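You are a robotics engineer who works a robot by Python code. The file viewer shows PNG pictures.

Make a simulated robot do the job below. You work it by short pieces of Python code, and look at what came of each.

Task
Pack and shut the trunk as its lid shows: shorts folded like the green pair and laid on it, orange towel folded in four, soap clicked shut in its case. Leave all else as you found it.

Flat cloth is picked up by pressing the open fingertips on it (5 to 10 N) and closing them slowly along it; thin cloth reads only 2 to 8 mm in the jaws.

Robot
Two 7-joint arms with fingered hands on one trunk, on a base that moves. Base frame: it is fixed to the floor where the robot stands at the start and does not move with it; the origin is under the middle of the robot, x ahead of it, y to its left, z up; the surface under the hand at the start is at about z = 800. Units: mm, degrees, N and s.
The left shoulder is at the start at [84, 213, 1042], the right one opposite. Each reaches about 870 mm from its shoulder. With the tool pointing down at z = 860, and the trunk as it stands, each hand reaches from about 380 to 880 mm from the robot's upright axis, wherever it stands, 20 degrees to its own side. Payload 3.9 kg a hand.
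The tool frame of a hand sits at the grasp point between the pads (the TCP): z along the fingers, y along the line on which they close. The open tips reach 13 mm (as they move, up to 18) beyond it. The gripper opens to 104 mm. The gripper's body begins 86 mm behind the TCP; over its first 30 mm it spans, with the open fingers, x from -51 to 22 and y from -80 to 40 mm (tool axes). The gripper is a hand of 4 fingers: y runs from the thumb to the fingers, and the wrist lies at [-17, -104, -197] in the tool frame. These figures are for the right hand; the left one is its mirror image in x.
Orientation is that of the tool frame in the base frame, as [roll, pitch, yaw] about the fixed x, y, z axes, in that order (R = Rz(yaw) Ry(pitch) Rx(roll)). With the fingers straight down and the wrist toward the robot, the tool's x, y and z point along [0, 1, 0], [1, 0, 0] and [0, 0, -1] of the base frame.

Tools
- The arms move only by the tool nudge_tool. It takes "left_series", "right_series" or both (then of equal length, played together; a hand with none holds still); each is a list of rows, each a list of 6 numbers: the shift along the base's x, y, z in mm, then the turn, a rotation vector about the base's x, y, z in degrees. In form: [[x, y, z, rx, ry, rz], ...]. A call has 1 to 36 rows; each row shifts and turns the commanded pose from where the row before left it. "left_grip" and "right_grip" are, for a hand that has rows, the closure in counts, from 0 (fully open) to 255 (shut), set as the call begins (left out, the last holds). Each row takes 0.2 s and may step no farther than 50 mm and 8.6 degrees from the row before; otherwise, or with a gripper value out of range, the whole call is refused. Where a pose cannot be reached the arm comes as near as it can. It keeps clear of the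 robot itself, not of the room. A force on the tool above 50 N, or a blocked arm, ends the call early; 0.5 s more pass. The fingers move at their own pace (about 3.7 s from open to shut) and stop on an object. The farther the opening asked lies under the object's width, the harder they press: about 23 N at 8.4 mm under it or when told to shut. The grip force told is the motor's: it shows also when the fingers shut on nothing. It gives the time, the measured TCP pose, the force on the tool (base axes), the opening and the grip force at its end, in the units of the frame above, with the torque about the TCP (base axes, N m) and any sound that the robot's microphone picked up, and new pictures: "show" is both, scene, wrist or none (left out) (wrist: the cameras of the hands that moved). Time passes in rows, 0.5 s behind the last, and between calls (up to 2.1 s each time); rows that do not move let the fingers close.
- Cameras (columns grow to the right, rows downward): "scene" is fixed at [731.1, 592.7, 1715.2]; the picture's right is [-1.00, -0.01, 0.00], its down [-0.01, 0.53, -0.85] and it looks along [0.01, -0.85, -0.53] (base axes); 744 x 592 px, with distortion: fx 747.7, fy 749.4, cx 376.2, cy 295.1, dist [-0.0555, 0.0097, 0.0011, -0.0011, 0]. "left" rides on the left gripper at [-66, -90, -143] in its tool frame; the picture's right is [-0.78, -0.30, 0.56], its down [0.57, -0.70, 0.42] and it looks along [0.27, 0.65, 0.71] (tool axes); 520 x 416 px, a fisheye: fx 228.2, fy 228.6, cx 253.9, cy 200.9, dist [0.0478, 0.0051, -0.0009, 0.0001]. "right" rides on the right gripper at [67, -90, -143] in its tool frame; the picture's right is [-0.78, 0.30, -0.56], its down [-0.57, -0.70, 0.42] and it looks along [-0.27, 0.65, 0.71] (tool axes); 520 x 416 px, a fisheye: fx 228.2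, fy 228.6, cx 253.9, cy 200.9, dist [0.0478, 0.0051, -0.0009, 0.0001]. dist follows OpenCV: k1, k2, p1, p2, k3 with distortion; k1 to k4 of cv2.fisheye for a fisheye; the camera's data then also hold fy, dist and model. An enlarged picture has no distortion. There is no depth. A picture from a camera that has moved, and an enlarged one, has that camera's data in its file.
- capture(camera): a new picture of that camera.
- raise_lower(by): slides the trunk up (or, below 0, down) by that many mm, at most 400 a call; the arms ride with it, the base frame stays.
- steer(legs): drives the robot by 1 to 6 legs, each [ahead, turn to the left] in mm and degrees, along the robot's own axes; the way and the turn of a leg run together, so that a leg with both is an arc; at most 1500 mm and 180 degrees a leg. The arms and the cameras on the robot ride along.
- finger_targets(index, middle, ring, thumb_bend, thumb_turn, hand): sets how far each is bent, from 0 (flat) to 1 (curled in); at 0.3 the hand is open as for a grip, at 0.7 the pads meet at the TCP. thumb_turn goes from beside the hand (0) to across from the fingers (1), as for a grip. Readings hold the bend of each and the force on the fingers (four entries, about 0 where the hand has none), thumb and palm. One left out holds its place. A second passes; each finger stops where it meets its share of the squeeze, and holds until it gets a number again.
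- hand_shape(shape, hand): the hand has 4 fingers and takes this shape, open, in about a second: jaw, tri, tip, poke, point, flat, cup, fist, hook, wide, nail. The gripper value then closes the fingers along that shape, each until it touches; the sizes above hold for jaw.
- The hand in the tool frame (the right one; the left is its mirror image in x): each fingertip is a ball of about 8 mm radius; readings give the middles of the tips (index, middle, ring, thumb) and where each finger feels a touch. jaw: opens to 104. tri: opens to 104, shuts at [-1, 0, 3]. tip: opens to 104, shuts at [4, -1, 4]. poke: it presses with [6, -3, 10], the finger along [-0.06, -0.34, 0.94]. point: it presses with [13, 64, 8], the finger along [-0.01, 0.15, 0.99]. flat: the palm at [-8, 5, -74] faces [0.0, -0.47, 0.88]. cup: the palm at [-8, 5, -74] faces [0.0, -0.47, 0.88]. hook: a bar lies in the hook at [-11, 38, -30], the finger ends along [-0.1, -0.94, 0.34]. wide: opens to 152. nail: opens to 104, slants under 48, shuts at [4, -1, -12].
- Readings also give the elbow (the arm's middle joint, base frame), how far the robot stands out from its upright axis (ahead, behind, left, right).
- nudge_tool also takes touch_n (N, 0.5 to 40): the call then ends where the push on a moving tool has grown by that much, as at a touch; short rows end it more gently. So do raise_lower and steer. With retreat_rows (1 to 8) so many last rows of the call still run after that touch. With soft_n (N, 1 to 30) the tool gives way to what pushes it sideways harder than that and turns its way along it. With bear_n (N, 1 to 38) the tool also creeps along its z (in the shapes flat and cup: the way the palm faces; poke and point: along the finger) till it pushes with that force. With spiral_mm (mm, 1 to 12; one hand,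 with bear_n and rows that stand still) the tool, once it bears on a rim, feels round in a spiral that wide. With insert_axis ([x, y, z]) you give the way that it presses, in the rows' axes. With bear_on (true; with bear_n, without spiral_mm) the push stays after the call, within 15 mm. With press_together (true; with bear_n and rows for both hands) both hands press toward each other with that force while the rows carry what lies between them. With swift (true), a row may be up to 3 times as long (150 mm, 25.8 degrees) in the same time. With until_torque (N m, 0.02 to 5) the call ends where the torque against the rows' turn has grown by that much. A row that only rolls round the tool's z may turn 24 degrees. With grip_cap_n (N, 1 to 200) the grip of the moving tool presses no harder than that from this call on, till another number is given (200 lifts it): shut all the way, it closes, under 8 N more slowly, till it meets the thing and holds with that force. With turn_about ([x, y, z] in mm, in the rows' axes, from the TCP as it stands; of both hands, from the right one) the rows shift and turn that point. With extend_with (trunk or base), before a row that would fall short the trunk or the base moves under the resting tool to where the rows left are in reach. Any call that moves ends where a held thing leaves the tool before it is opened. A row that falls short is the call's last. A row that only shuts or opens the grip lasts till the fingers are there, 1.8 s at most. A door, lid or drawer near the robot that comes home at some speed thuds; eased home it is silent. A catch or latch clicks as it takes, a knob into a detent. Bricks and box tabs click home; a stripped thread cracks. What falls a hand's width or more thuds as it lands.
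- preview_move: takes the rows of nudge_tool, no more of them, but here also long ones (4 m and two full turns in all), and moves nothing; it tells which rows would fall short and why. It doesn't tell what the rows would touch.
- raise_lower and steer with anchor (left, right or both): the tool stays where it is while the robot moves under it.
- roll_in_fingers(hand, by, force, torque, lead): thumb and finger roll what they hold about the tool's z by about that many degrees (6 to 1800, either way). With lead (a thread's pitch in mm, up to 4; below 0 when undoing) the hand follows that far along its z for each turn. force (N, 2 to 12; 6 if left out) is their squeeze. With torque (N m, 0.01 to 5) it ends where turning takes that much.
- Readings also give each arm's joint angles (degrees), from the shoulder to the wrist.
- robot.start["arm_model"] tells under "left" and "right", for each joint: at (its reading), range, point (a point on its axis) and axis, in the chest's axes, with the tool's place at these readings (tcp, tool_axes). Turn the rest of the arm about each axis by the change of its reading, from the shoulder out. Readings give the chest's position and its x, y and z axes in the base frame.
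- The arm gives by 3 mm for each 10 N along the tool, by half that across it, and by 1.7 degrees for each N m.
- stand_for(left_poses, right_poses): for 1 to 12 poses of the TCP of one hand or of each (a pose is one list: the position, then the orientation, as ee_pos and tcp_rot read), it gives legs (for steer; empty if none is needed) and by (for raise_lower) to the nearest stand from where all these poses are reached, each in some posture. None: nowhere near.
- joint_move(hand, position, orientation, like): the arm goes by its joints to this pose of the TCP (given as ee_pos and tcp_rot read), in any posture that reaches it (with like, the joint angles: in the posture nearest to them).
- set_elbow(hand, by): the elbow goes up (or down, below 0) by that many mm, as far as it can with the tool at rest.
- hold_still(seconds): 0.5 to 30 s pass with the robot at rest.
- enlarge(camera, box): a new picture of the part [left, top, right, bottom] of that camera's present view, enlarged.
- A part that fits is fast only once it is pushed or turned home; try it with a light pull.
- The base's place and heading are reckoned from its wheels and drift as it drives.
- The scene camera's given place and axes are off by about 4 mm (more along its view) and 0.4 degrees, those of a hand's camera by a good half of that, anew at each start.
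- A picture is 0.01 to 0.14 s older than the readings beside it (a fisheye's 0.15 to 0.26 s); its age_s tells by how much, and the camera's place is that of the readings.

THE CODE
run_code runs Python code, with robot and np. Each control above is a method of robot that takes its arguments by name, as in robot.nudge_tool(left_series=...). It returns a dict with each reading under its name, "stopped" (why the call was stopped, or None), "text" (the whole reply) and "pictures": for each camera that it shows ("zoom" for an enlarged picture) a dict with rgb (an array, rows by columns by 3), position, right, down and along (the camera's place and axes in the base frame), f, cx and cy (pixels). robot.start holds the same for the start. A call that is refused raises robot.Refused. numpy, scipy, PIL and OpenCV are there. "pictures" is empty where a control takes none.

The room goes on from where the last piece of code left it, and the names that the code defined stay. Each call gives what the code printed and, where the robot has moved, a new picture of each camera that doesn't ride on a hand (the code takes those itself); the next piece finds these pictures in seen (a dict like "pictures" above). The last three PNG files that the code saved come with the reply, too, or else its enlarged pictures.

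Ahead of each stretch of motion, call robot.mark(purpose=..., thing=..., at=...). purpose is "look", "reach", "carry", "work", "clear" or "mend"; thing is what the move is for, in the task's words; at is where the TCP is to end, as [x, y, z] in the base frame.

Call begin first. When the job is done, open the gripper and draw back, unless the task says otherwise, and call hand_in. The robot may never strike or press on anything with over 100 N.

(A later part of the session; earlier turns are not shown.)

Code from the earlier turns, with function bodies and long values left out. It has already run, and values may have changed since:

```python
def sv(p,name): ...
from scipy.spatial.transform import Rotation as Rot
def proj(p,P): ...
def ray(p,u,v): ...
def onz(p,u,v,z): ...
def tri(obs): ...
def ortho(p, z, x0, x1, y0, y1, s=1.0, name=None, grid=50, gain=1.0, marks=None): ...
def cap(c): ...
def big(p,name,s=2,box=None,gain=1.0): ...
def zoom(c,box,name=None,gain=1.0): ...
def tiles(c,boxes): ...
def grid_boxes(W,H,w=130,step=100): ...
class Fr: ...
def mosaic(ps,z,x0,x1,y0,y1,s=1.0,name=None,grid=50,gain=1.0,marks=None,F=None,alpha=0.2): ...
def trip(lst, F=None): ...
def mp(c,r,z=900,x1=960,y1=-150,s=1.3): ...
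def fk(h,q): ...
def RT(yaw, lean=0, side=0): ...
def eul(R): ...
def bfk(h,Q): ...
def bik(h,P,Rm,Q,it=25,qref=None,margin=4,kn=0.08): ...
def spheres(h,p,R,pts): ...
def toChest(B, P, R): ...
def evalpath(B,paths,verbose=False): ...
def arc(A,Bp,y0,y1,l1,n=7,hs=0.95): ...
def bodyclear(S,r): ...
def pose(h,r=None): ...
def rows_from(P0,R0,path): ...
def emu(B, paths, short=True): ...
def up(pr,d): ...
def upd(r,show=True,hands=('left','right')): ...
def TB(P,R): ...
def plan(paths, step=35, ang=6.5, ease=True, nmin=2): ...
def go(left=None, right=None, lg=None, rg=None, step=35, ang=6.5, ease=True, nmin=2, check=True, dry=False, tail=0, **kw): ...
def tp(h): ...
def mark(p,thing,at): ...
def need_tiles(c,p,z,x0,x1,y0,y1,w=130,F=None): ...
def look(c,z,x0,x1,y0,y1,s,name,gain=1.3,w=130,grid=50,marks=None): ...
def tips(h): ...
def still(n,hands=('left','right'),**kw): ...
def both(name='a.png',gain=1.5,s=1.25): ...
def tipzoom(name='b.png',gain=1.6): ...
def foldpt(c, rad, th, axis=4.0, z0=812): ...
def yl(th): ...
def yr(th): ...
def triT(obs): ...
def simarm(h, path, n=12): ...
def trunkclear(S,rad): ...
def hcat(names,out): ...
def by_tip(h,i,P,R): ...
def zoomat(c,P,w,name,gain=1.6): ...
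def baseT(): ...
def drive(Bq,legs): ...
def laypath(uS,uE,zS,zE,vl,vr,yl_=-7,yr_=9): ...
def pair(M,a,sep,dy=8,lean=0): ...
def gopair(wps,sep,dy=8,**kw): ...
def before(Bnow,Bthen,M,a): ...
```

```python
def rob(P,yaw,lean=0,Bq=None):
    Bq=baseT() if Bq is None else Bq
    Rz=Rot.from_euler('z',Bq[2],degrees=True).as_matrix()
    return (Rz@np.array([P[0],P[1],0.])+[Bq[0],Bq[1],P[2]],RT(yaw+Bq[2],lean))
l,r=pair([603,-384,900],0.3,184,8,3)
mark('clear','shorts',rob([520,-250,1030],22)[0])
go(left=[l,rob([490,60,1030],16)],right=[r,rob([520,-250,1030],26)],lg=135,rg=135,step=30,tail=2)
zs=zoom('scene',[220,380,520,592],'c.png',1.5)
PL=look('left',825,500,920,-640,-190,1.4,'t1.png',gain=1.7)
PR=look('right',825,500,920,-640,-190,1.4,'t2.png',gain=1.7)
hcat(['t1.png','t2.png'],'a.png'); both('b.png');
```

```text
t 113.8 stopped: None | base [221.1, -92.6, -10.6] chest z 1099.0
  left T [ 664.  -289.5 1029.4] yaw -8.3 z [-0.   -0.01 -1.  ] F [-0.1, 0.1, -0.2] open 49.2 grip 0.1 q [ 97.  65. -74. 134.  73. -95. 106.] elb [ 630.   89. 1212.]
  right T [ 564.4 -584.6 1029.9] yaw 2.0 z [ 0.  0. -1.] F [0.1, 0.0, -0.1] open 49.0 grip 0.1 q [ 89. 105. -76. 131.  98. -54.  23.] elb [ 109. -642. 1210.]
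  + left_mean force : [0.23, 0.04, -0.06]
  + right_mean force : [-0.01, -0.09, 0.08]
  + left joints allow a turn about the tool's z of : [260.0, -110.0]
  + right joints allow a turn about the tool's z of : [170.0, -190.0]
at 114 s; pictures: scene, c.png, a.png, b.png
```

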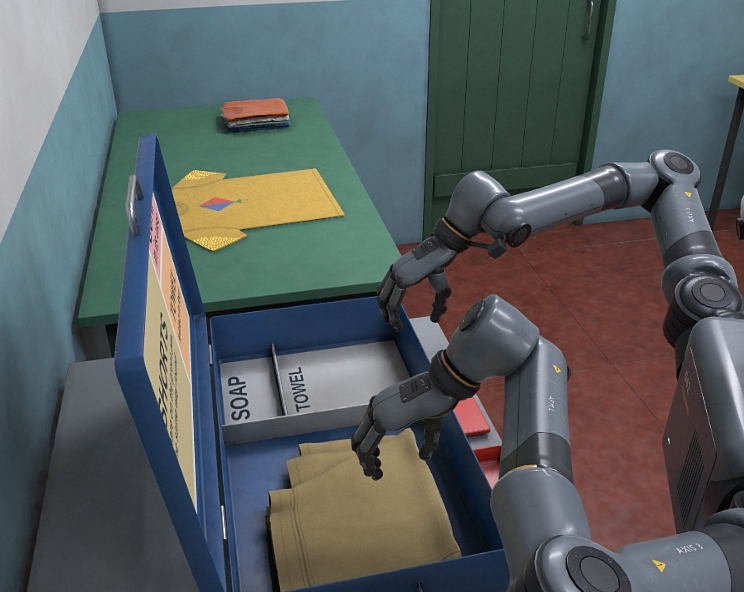

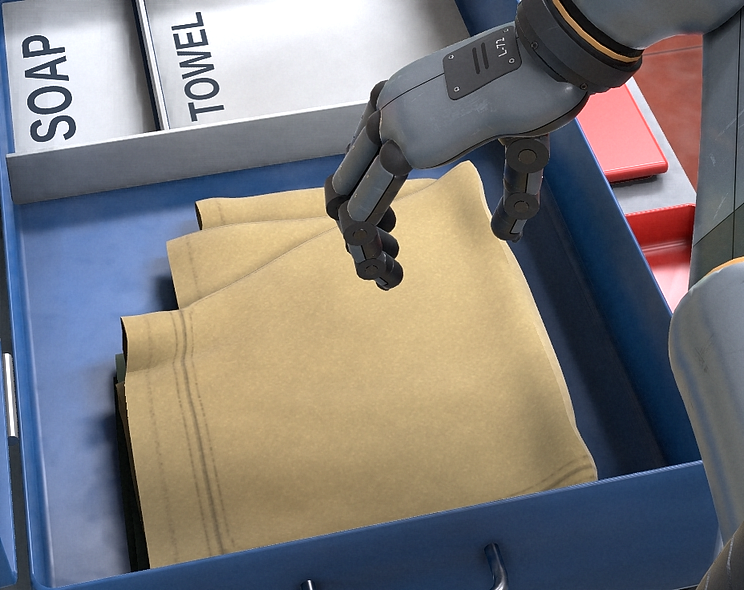

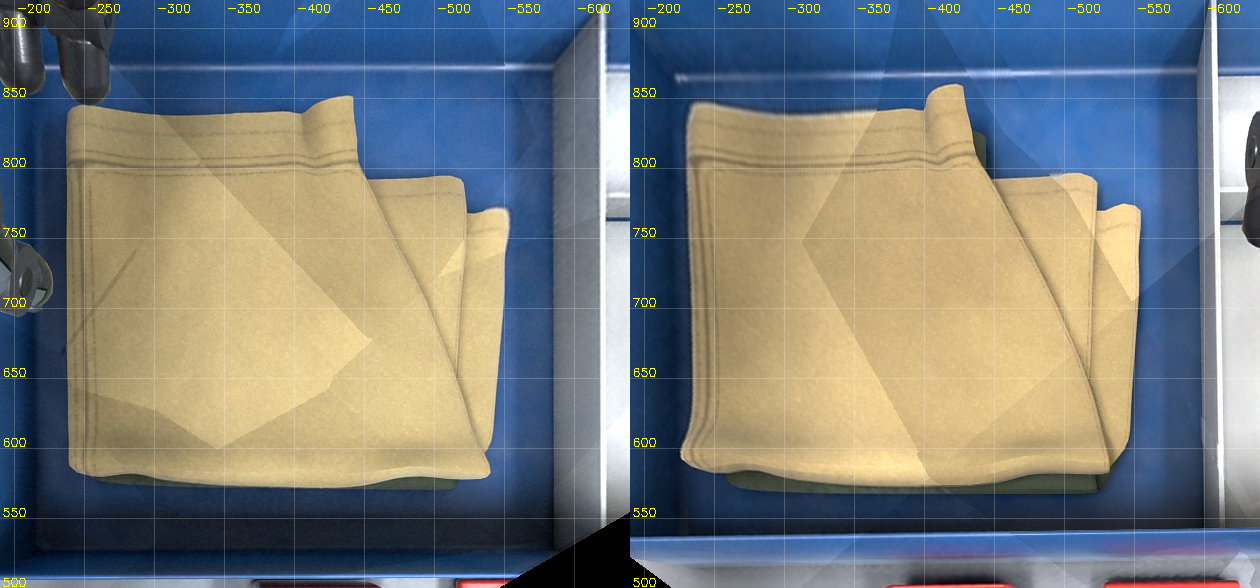

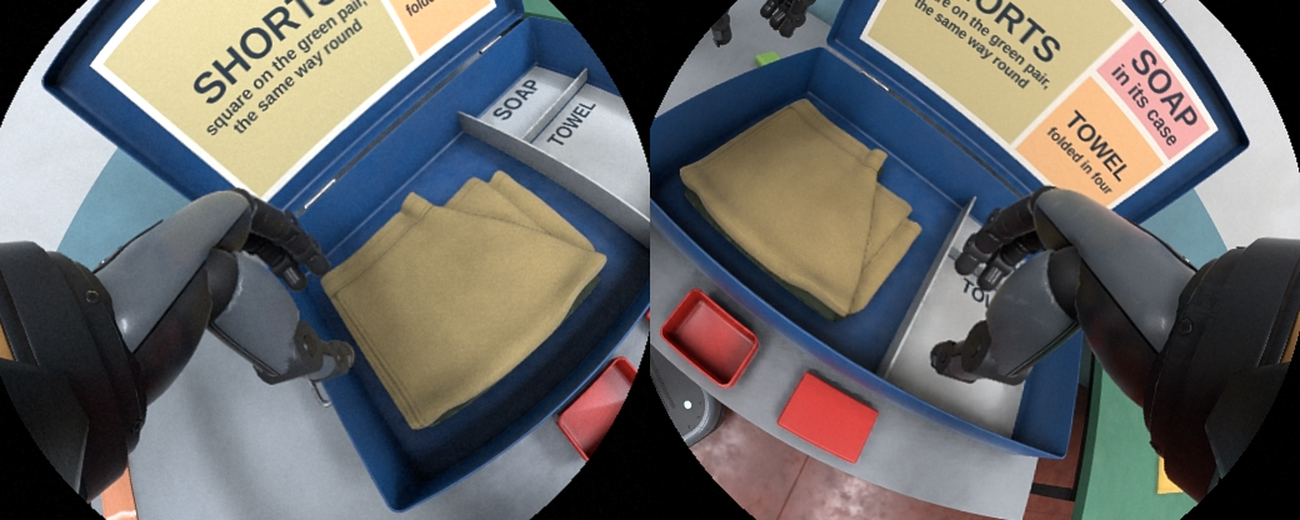

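```python
zoomat('right',[468,-415,815],90,'t1.png',1.8); zoomat('right',[468,-570,805],90,'t2.png',1.8); hcat(['t1.png','t2.png'],'a.png')
zs=zoom('scene',[440,385,520,460],'b.png',1.3)
tl=[([500,700,900],RT(90)),([500,700,812],RT(90)),([520,780,960],RT(90)),([530,650,820],RT(90))]
tr=[([810,700,900],RT(90)),([810,700,812],RT(90)),([830,780,960],RT(90)),([840,650,820],RT(90))]
for legs in ([[0,112],[400,-20]],[[0,112],[430,-28]],[[0,108],[450,-20]],[[0,116],[480,-36]]):
    Bq=drive(baseT(),legs); print(legs,Bq.round()); print(emu(Bq,{'left':tl,'right':tr}))
    E,C,CB=evalpath(Bq[None],{'left':tl,'right':tr}); print(E.round(),C.round(),CB.round())
    print('  2nd:',emu(Bq,{'right':tr+[([690,700,900],RT(135)),([685,700,812],RT(180)),([685,700,1150],RT(180))],'left':tl+[rob([450,250,1000],0,Bq=Bq)]*3}))
    print('  2nd b:',emu(Bq,{'right':tr+[([690,700,900],RT(45)),([685,700,812],RT(0)),([685,700,1150],RT(0))],'left':tl+[rob([450,250,1000],0,Bq=Bq)]*3}))
```

```text
[[0, 112], [400, -20]] [ 278.  247.   68. 1099.]
every row is in reach
[8.] [120.] [-17.]
  2nd: left hand would fall short: row 5, 6, 7 (row 5: joint 4, 6 at its end (1 is at the shoulder); short by 130.0 mm and 8.0 degrees; another posture of the arm reaches the last pose; with extend_with the robot looks for a place from which the rows are in reach)
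  2nd b: left hand would fall short: row 5, 6, 7 (row 5: joint 4, 6 at its end (1 is at the shoulder); short by 130.0 mm and 8.0 degrees; another posture of the arm reaches the last pose; with extend_with the robot looks for a place from which the rows are in reach)
[[0, 112], [430, -28]] [ 312.  266.   60. 1099.]
every row is in reach
[23.] [120.] [-29.]
  2nd: left hand would fall short: row 5, 6, 7 (row 5: joint 4, 6 at its end (1 is at the shoulder); short by 162.0 mm and 16.0 degrees; another posture of the arm reaches the last pose; with extend_with the robot looks for a place from which the rows are in reach)
  2nd b: left hand would fall short: row 5, 6, 7 (row 5: joint 4, 6 at its end (1 is at the shoulder); short by 162.0 mm and 16.0 degrees; another posture of the arm reaches the last pose; with extend_with the robot looks for a place from which the rows are in reach)
[[0, 108], [450, -20]] [ 319.  287.   64. 1099.]
every row is in reach
[35.] [120.] [-32.]
  2nd: left hand would fall short: row 5, 6, 7 (row 5: joint 4, 6 at its end (1 is at the shoulder); short by 200.0 mm and 16.0 degrees; another posture of the arm reaches the last pose; with extend_with the robot looks for a place from which the rows are in reach)
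  2nd b: left hand would fall short: row 5, 6, 7 (row 5: joint 4, 6 at its end (1 is at the shoulder); short by 200.0 mm and 16.0 degrees; another posture of the arm reaches the last pose; with extend_with the robot looks for a place from which the rows are in reach)
[[0, 116], [480, -36]] [ 325.  311.   56. 1099.]
every row is in reach
[47.] [120.] [-48.]
  2nd: left hand would fall short: row 5, 6, 7 (row 5: joint 4, 6 at its end (1 is at the shoulder); short by 238.0 mm and 28.0 degrees; another posture of the arm reaches the last pose; with extend_with the robot looks for a place from which the rows are in reach)
  2nd b: left hand would fall short: row 5, 6, 7 (row 5: joint 4, 6 at its end (1 is at the shoulder); short by 238.0 mm and 28.0 degrees; another posture of the arm reaches the last pose; with extend_with the robot looks for a place from which the rows are in reach)
right hand would fall short: row 6, 7 (row 6: the arm would meet the other arm; short by 66.0 mm and 34.0 degrees; another posture of the arm reaches the last pose; with extend_with the robot looks for a place from which the rows are in reach)
at 114 s; pictures: scene, a.png, b.png
```

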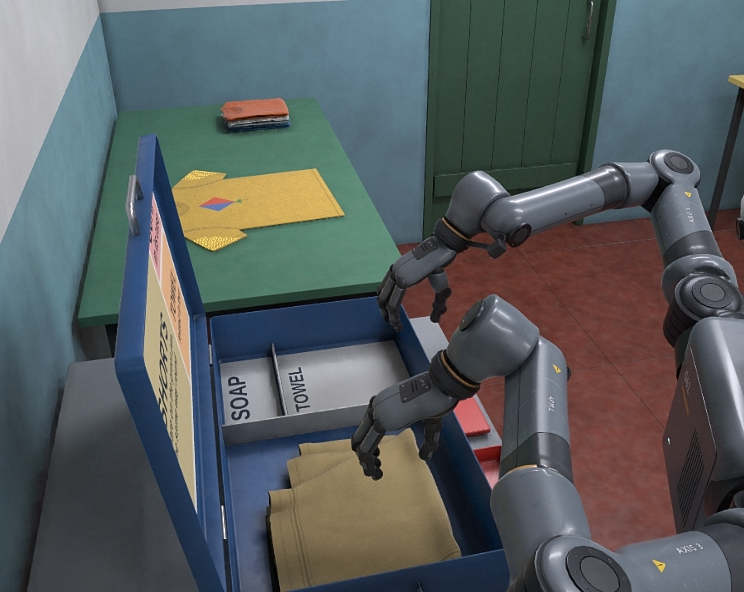

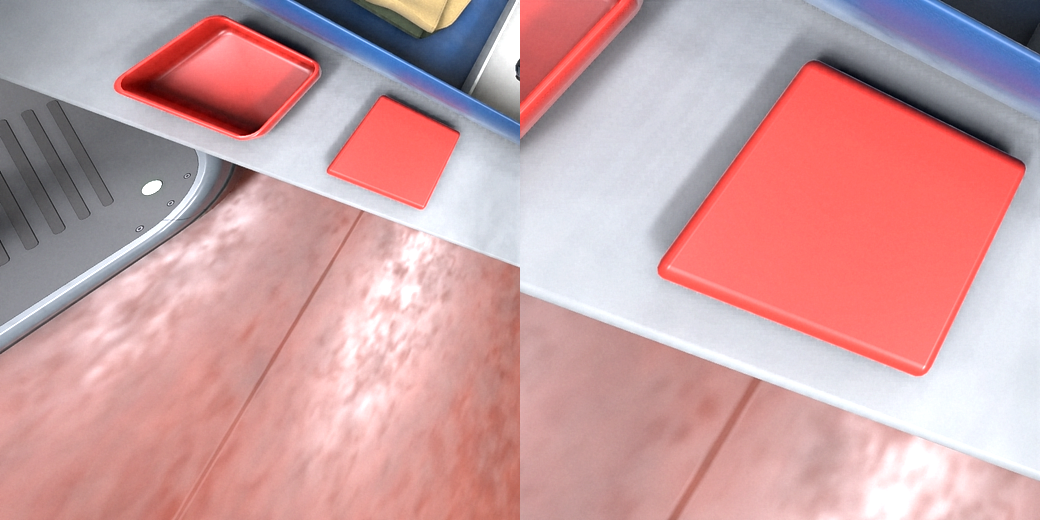

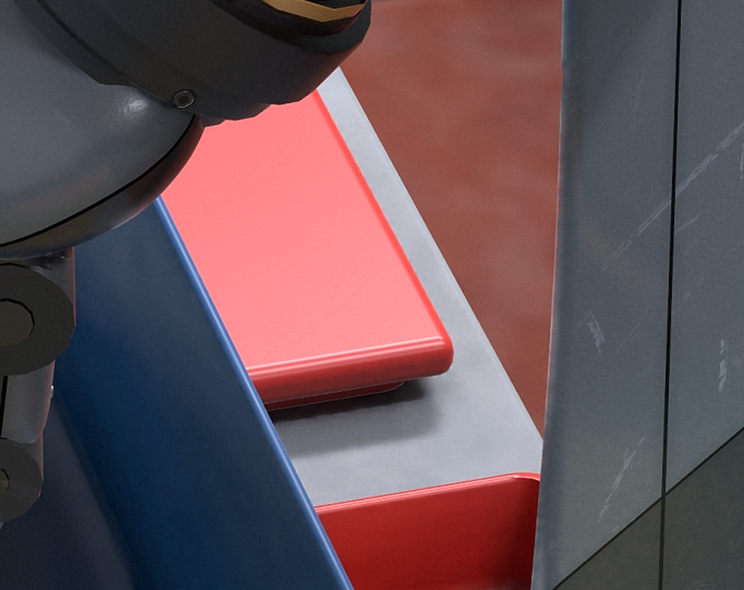

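```python
legs=[[0,122],[380,-36]]; Bq=drive(baseT(),legs); print(Bq.round())
print(emu(Bq,{'left':tl+[([430,560,1000],RT(45))]*3,'right':tr+[([690,700,900],RT(45)),([685,700,812],RT(0)),([685,700,1150],RT(0))]}))
mark('reach','orange towel',[810,700,812])
upd(robot.steer(legs=legs)); upd(robot.hold_still(seconds=0.5),show=False); print(baseT())
PL=look('left',800,370,950,480,950,1.35,'t1.png',gain=1.3)
PR=look('right',800,370,950,480,950,1.35,'t2.png',gain=1.3)
hcat(['t1.png','t2.png'],'a.png'); both('b.png',1.2);
```

```text
[ 260.  225.   62. 1099.]
left hand would fall short: row 5, 6, 7 (row 5: joint 4, 6 at its end (1 is at the shoulder); short by 54.0 mm and 11.0 degrees; another posture of the arm reaches the last pose; with extend_with the robot looks for a place from which the rows are in reach)
t 121.8 stopped: None | base [196.0, 277.8, 76.0] chest z 1099.1
  left T [ 429.8  687.4 1029.1] yaw 78.2 z [ 0.  0. -1.] F [-0.2, 0.2, 0.2] open 49.2 grip 0.1 q [ 97.  65. -74. 135.  73. -95. 106.] elb [  51.  676. 1212.]
  right T [ 718.6  570.  1029.7] yaw 88.5 z [-0.  0. -1.] F [0.0, 0.1, 0.0] open 49.0 grip 0.1 q [ 89. 105. -75. 131.  98. -54.  23.] elb [ 750.  114. 1210.]
[ 256.2172645   223.47606891   62.3        1099.1       ]
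at 122 s; pictures: scene, a.png, b.png
```

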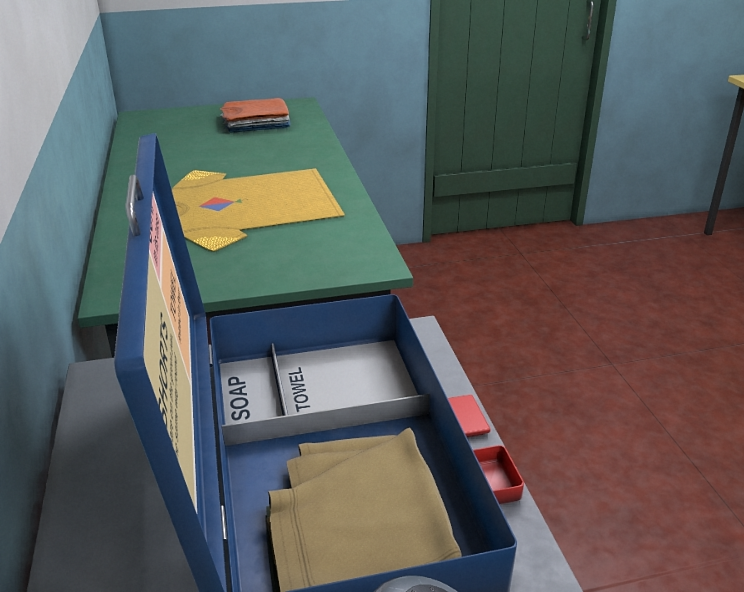

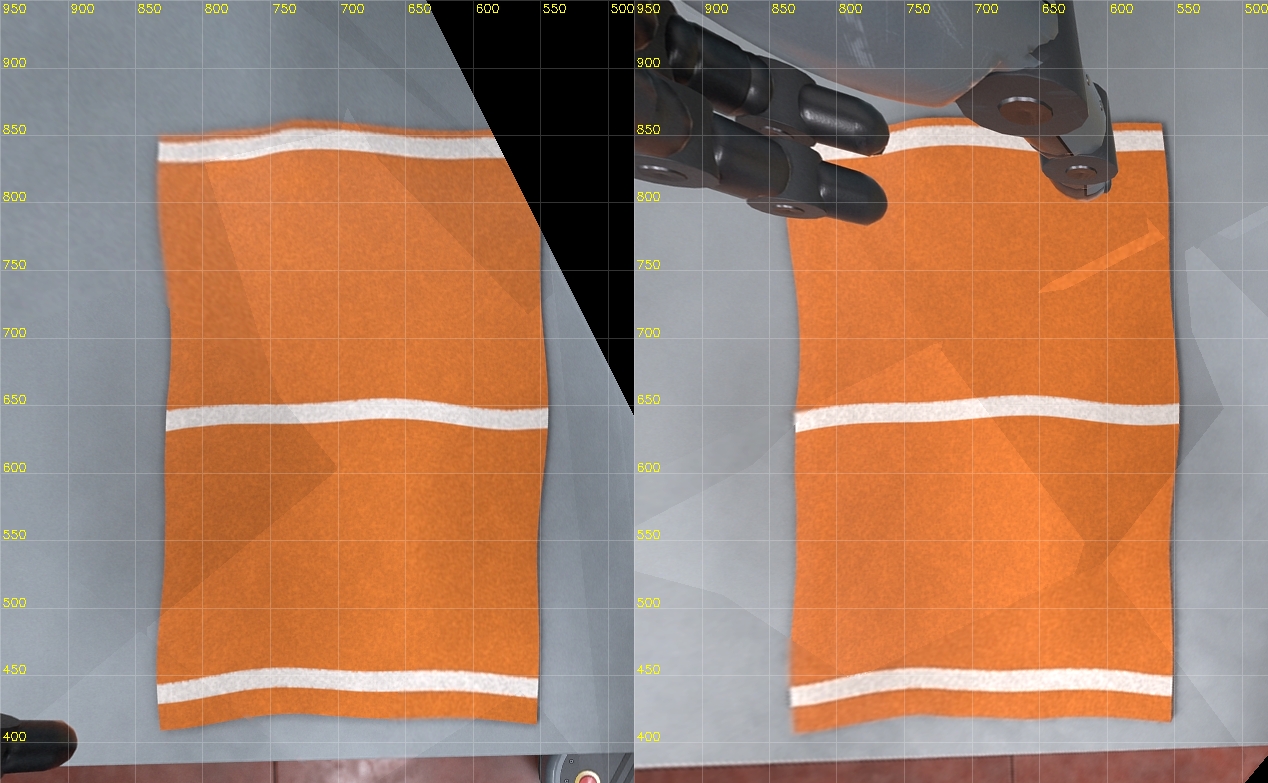

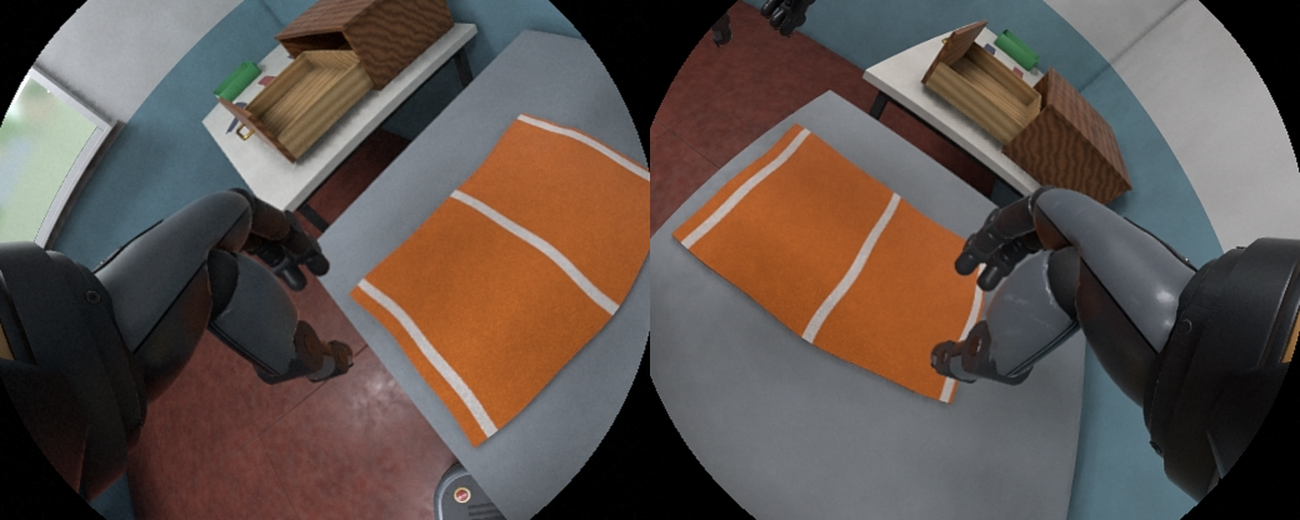

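```python
mark('reach','orange towel',[800,695,812])
go(left=[([470,692,870],RT(89)),([475,692,823],RT(90))],right=[([795,690,870],RT(90)),([800,695,823],RT(90))],step=30)
r=still(6,bear_n=7)
mark('work','orange towel',[800,695,812])
r=still(10,bear_n=7,left_grip=255,right_grip=255)
tipzoom('c.png',1.3); both('b.png',1.2);
```

```text
t 125.0 stopped: None | base [196.0, 277.8, 76.0] chest z 1094.7
  left T [475.3 692.4 822.8] yaw 90.1 z [-0.  0. -1.] F [0.0, 0.2, 0.0] open 49.2 grip 0.1 q [ 84.  44. -94. 121.  50. -92. 128.] elb [ 138.  696. 1114.]
  right T [799.6 695.2 822.4] yaw 90.2 z [-0.01 -0.   -1.  ] F [0.1, 0.0, 0.1] open 49.0 grip 0.0 q [ 74.  73. -86.  95.  85. -34.  14.] elb [ 776.  258. 1125.]
  + left joints allow a turn about the tool's z of : [90.0, -60.0]
  + right joints allow a turn about the tool's z of : [150.0, -70.0]
t 126.5 stopped: None | base [196.0, 277.8, 76.0] chest z 1094.9
  left T [475.5 692.5 812.6] yaw 90.1 z [ 0.    0.01 -1.  ] F [-0.8, -0.3, 7.2] open 49.4 grip 0.1 q [ 83.  43. -95. 120.  48. -91. 128.] elb [ 140.  696. 1107.]
  right T [800.1 695.7 810.7] yaw 90.2 z [-0.  0. -1.] F [0.6, 0.1, 5.7] open 49.0 grip 0.1 q [ 72.  72. -87.  94.  84. -32.  14.] elb [ 776.  260. 1119.]
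  + left_mean force : [0.01, 0.15, 2.36]
  + right_mean force : [0.21, 0.16, 1.46]
  + left joints allow a turn about the tool's z of : [90.0, -60.0]
  + right joints allow a turn about the tool's z of : [150.0, 0.0]
t 131.2 stopped: None | base [196.0, 277.8, 76.0] chest z 1094.8
  left T [475.3 691.7 814.1] yaw 90.0 z [ 0.01  0.01 -1.  ] F [0.5, 1.2, 6.6] open 0.0 grip 22.4 q [ 83.  43. -95. 120.  48. -91. 128.] elb [ 139.  696. 1108.]
  right T [798.2 695.9 812.4] yaw 90.2 z [-0.  0. -1.] F [-1.3, -0.6, 7.0] open 0.0 grip 23.1 q [ 72.  72. -87.  94.  84. -32.  15.] elb [ 776.  260. 1119.]
  + left_mean force : [0.2, 0.55, 6.96]
  + right_mean force : [-1.43, -0.37, 7.06]
  + left joints allow a turn about the tool's z of : [90.0, -60.0]
  + right joints allow a turn about the tool's z of : [150.0, 0.0]
at 131 s; pictures: scene, c.png, b.png
```

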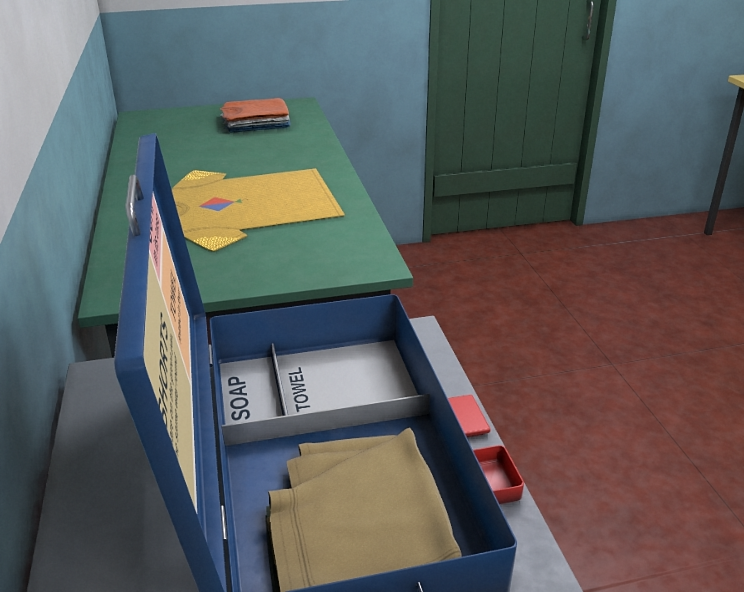

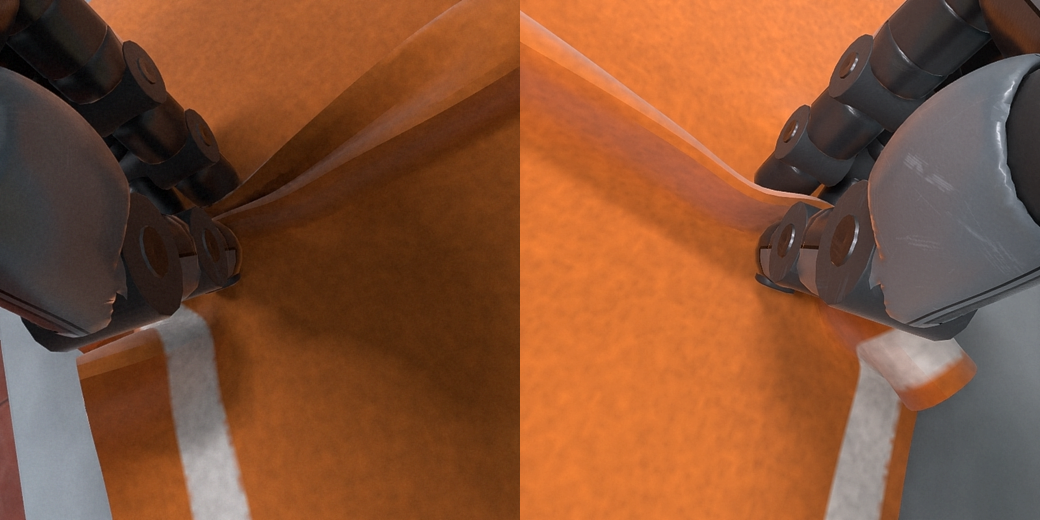

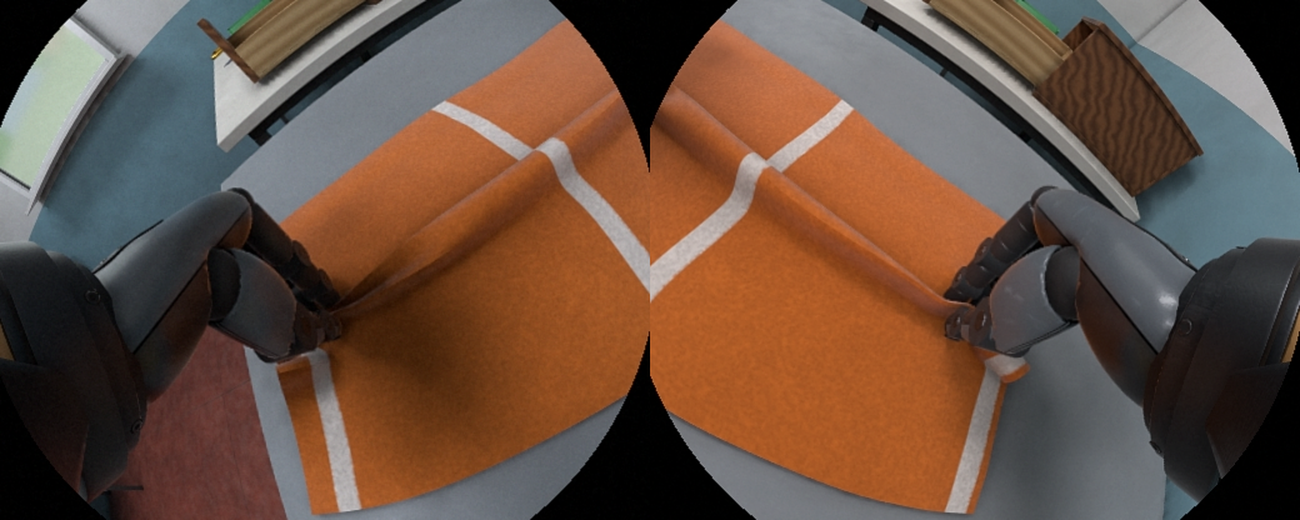

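```python
mark('work','orange towel',[812,650,822])
gopair([([637,700,870],90.6),([645,730,935],90.6),([650,765,962],90.6)],320,dy=0,step=22,tail=2)
both('b.png',1.2);
```

```text
t 133.8 stopped: None | base [196.0, 277.8, 76.0] chest z 1094.9
  left T [489.7 763.8 957.7] yaw 90.6 z [-0. -0. -1.] F [0.8, 0.3, -0.1] open 0.0 grip 23.1 q [ 93.  49. -82. 112.  64. -94. 111.] elb [ 124.  691. 1172.]
  right T [811.2 765.8 956.9] yaw 90.2 z [ 0.01 -0.   -1.  ] F [-0.6, -0.2, -0.2] open 0.0 grip 23.5 q [ 85.  63. -78.  76.  97. -52.   4.] elb [ 754.  316. 1156.]
  + left_mean force : [0.79, 0.38, -0.21]
  + right_mean force : [-0.7, -0.09, -0.24]
  + left joints allow a turn about the tool's z of : [200.0, -110.0]
  + right joints allow a turn about the tool's z of : [120.0, -40.0]
at 134 s; pictures: scene, b.png
```

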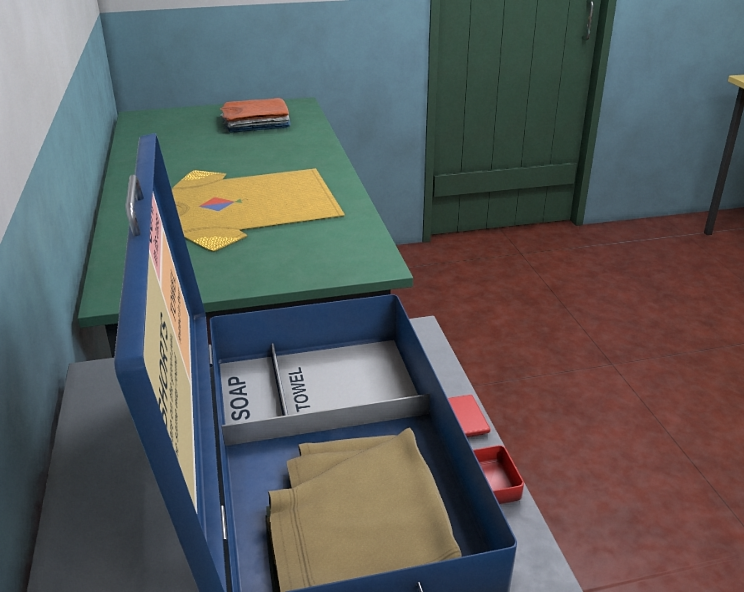

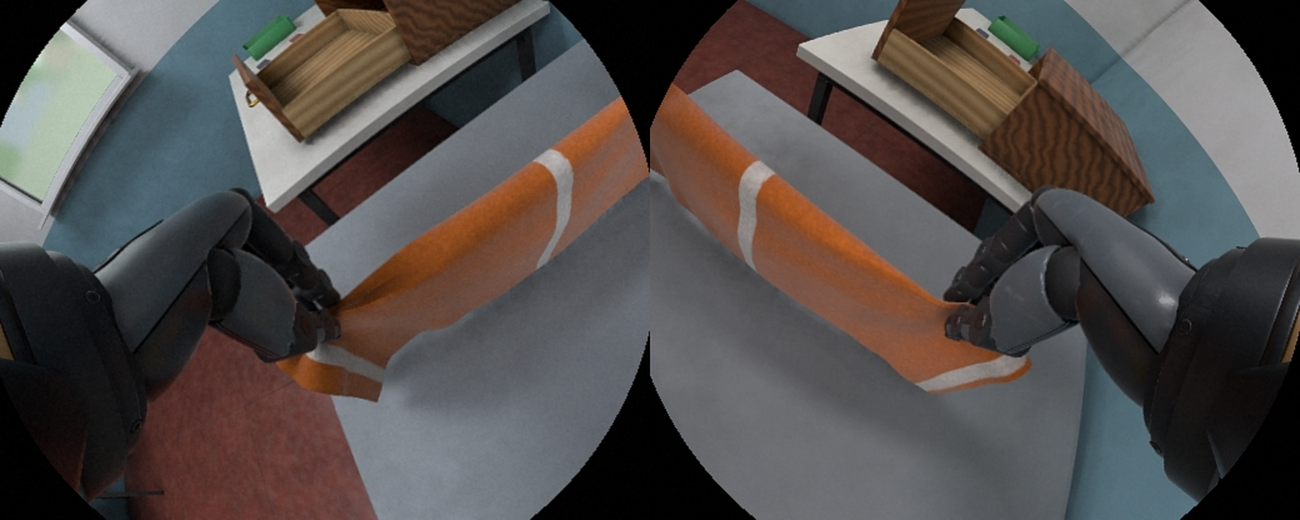

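```python
gopair([([650,752,934],90.3),([650,690,874],90.3,-8),([650,628,824],90.3,-18)],321,dy=0,step=16)
mark('clear','orange towel',[812,628,824])
still(5,left_grip=170,right_grip=170)
both('b.png',1.2); tipzoom('c.png',1.3);
```

```text
t 139.2 stopped: None | base [196.0, 277.8, 76.0] chest z 1095.7
  left T [489.5 626.6 824.2] yaw 90.5 z [ 0.    0.3  -0.95] F [0.3, 0.3, -0.1] open 0.0 grip 23.1 q [  90.   27. -104.  123.   45. -109.  147.] elb [ 223.  673. 1115.]
  right T [810.8 629.1 823.9] yaw 90.9 z [-0.    0.31 -0.95] F [-0.6, -0.1, 0.2] open 0.0 grip 23.7 q [ 51.  90. -78. 110.  52.  -6.  36.] elb [ 778.  151. 1120.]
  + left joints allow a turn about the tool's z of : [210.0, -20.0]
  + right joints allow a turn about the tool's z of : [160.0, 0.0]
t 141.2 stopped: None | base [196.0, 277.8, 76.0] chest z 1095.7
  left T [489.6 626.8 824. ] yaw 90.5 z [ 0.    0.3  -0.95] F [0.1, 0.2, -0.1] open 34.6 grip 0.1 q [  90.   27. -104.  123.   45. -109.  147.] elb [ 223.  673. 1115.]
  right T [810.9 629.2 823.7] yaw 90.9 z [-0.    0.31 -0.95] F [0.0, -0.4, 0.2] open 35.1 grip 0.1 q [ 52.  90. -78. 110.  52.  -6.  36.] elb [ 778.  151. 1120.]
  + left_mean force : [0.07, 0.22, 0.04]
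  + right_mean force : [-0.14, -0.33, 0.25]
  + left joints allow a turn about the tool's z of : [210.0, -20.0]
  + right joints allow a turn about the tool's z of : [160.0, 0.0]
at 141 s; pictures: scene, b.png, c.png
```

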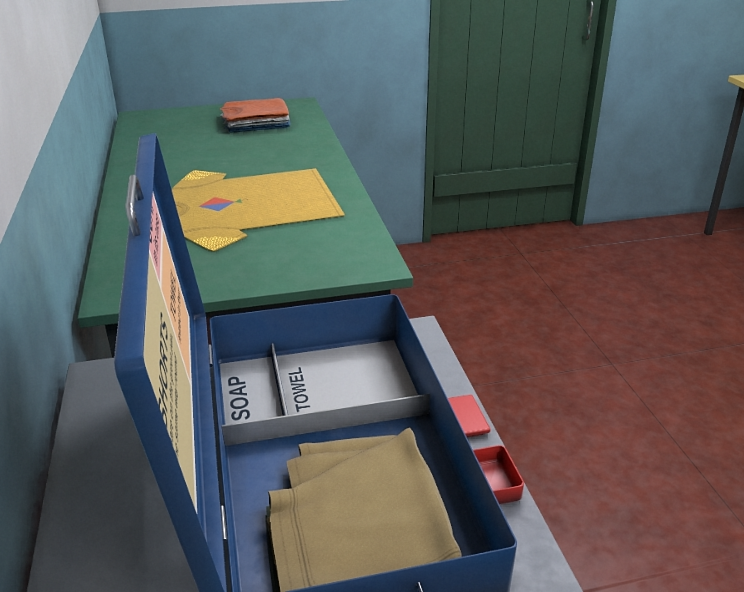

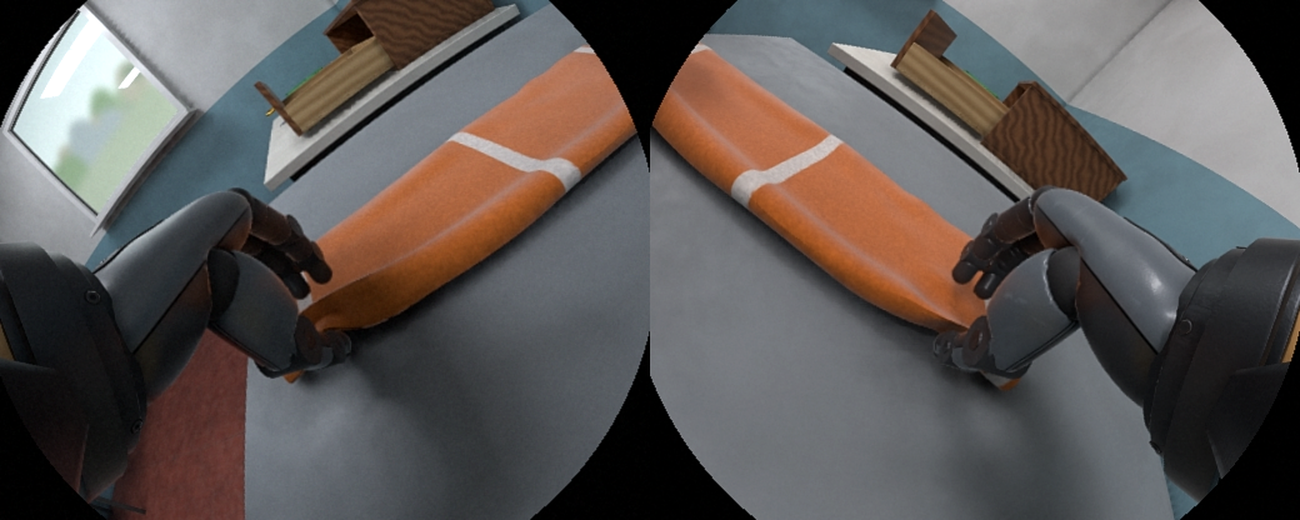

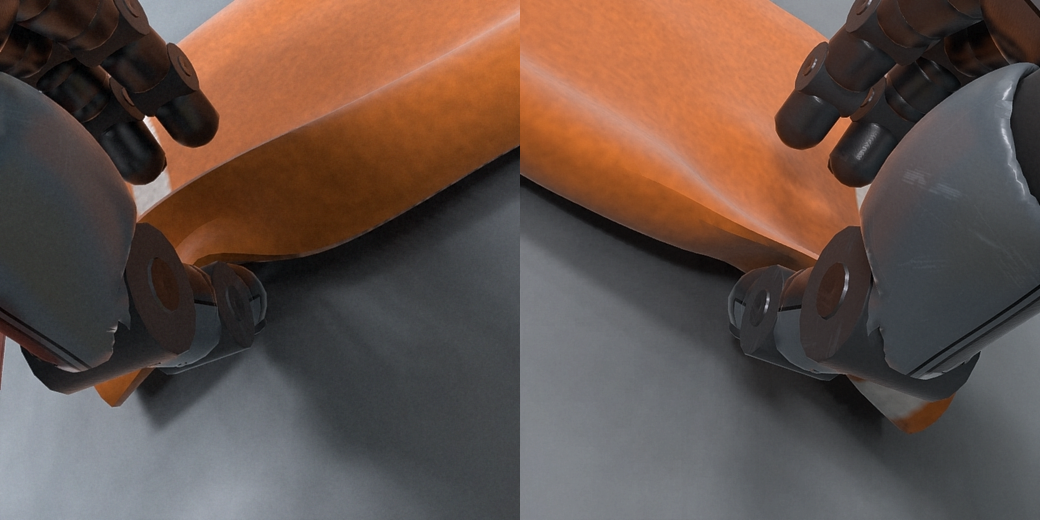

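```python
l,r=pair([650,603,845],90.3,321,0,-14)
mark('reach','orange towel',[648,680,890])
go(left=[l,([450,640,930],RT(75,-5)),rob([520,150,990],0)],right=[r,([745,620,900],RT(55,-3)),([648,672,890],RT(2))],rg=124,step=30,tail=2)
PL=look('left',803,370,950,520,850,1.5,'t1.png',gain=1.3,marks=tips('right'))
PR=look('right',803,370,950,520,850,1.5,'t2.png',gain=1.3,marks=tips('right'))
hcat(['t1.png','t2.png'],'a.png'); both('b.png',1.2);
```

```text
t 145.2 stopped: None | base [196.0, 277.8, 76.0] chest z 1094.2
  left T [365.1 753.4 990. ] yaw 62.3 z [-0.    0.01 -1.  ] F [-0.1, -0.1, -0.1] open 34.6 grip 0.1 q [ 99.  86. -89. 139.  68. -68.  81.] elb [ -47.  632. 1214.]
  right T [647.8 671.8 890. ] yaw 1.6 z [-0.  0. -1.] F [0.2, 0.0, 0.1] open 52.4 grip 0.0 q [  80.   52.  -80.  111.   62. -107.  134.] elb [ 737.  359. 1116.]
  + left_mean force : [-0.15, -0.07, -0.15]
  + right_mean force : [0.14, -0.29, 0.14]
  + left joints allow a turn about the tool's z of : [230.0, -140.0]
  + right joints allow a turn about the tool's z of : [80.0, -290.0]
at 145 s; pictures: scene, a.png, b.png
```

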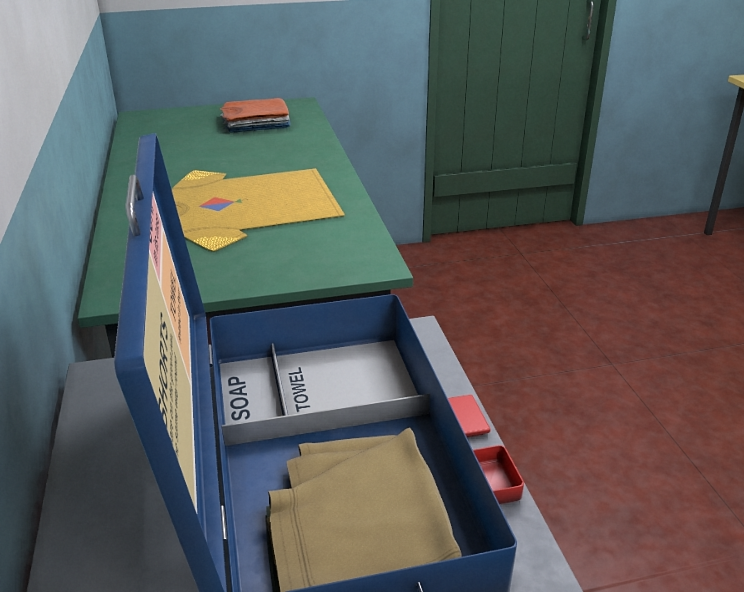

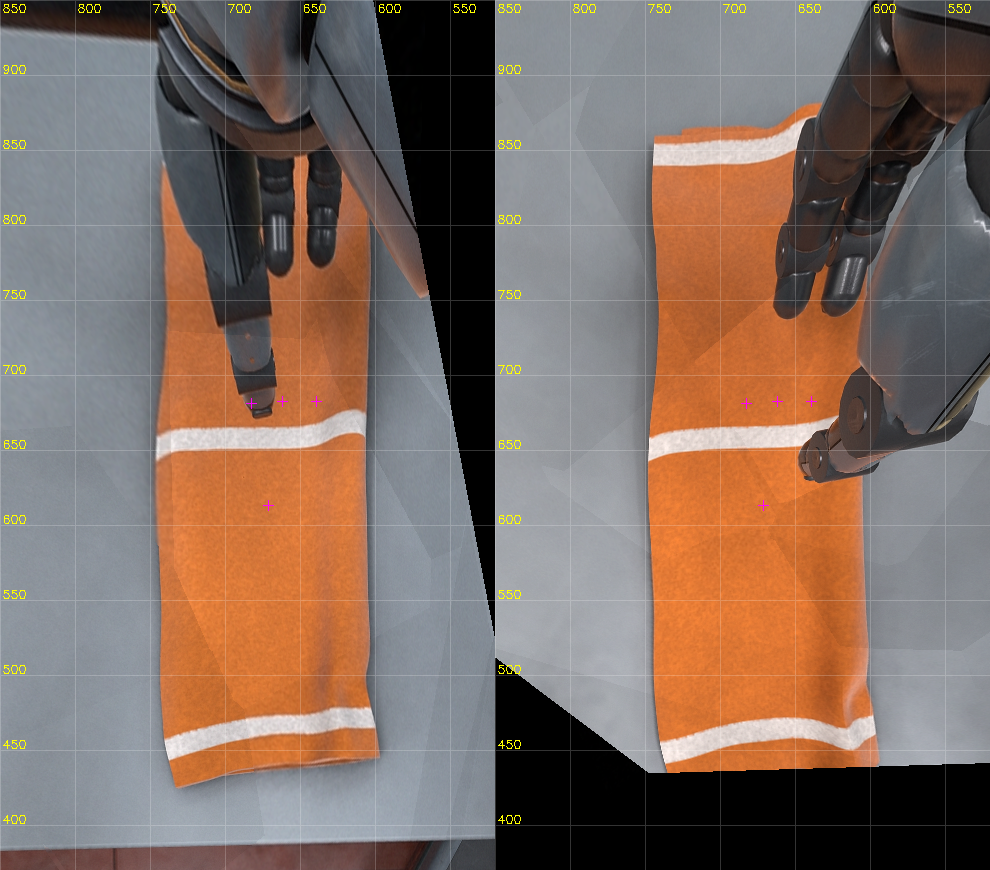

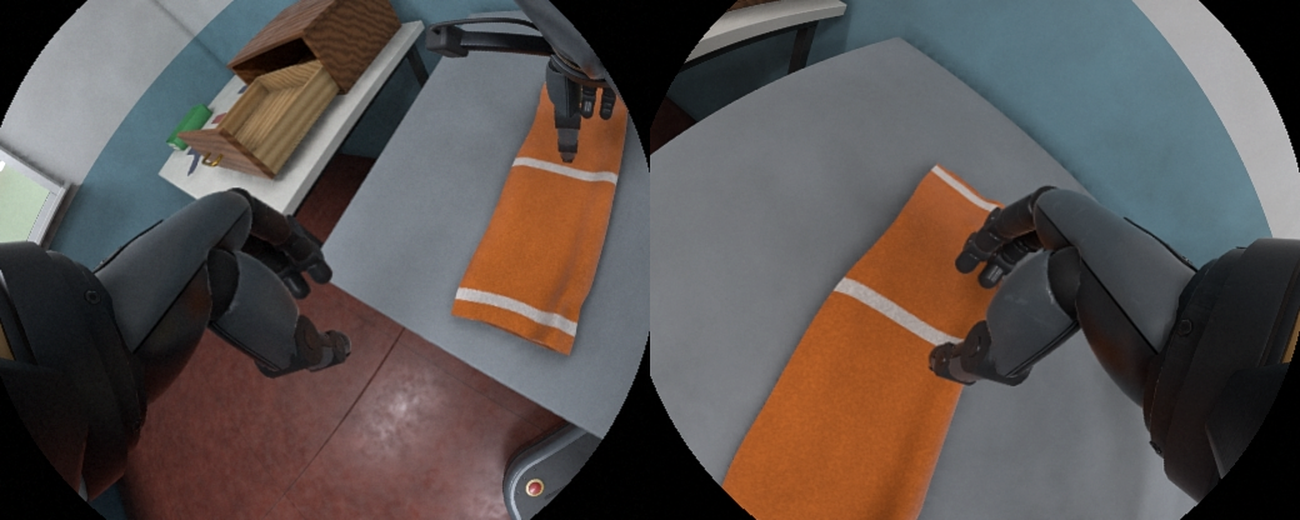

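```python
mark('reach','orange towel',[648,677,813])
go(right=([648,677,823],RT(0.5)),step=22)
r=still(6,hands=('right',),bear_n=8)
mark('work','orange towel',[648,677,813])
r=still(11,hands=('right',),bear_n=8,right_grip=255)
mark('carry','orange towel',[640,660,1060])
go(right=([648,677,925],RT(0.5)),step=20,tail=2)
both('b.png',1.2); zoomat('left',[648,677,870],150,'t1.png',1.3); zoomat('right',[648,690,880],260,'t2.png',1.3); hcat(['t1.png','t2.png'],'c.png')
```

```text
t 146.8 stopped: None | base [196.0, 277.8, 76.0] chest z 1094.2
  right T [648.2 677.4 822.9] yaw 0.5 z [ 0. -0. -1.] F [-0.1, -0.3, -0.1] open 52.4 grip 0.1 q [  79.   48.  -88.  106.   59. -100.  138.] elb [ 728.  371. 1099.]
  + right joints allow a turn about the tool's z of : [40.0, -110.0]
t 148.2 stopped: None | base [196.0, 277.8, 76.0] chest z 1094.0
  right T [647.9 677.2 813.6] yaw 0.5 z [ 0.  0. -1.] F [1.1, -1.1, 7.7] open 52.8 grip 0.0 q [  78.   47.  -88.  106.   58. -100.  138.] elb [ 728.  371. 1093.]
  + left_mean force : [-0.01, 0.14, -0.14]
  + right_mean force : [0.52, -0.36, 3.17]
  + right joints allow a turn about the tool's z of : [40.0, -100.0]
t 152.9 stopped: None | base [196.0, 277.8, 76.0] chest z 1093.9
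  right T [647.9 677.8 816.3] yaw 0.4 z [ 0.    0.01 -1.  ] F [1.3, 0.2, 9.7] open 0.0 grip 23.0 q [  78.   48.  -88.  106.   58. -100.  138.] elb [ 728.  371. 1094.]
  + left_mean force : [-0.07, 0.13, -0.18]
  + right_mean force : [0.62, -0.01, 8.38]
  + right joints allow a turn about the tool's z of : [40.0, -100.0]
t 155.0 stopped: None | base [196.0, 277.8, 76.0] chest z 1094.1
  right T [648.1 676.9 920. ] yaw 0.9 z [-0.01 -0.01 -1.  ] F [0.3, -0.1, -0.3] open 0.0 grip 22.8 q [  92.   53.  -87.  110.   72. -103.  135.] elb [ 729.  362. 1167.]
  + left_mean force : [-0.2, 0.42, -0.08]
  + right_mean force : [0.07, -0.2, -0.21]
  + right joints allow a turn about the tool's z of : [50.0, -280.0]
at 155 s; pictures: scene, b.png, c.png
```

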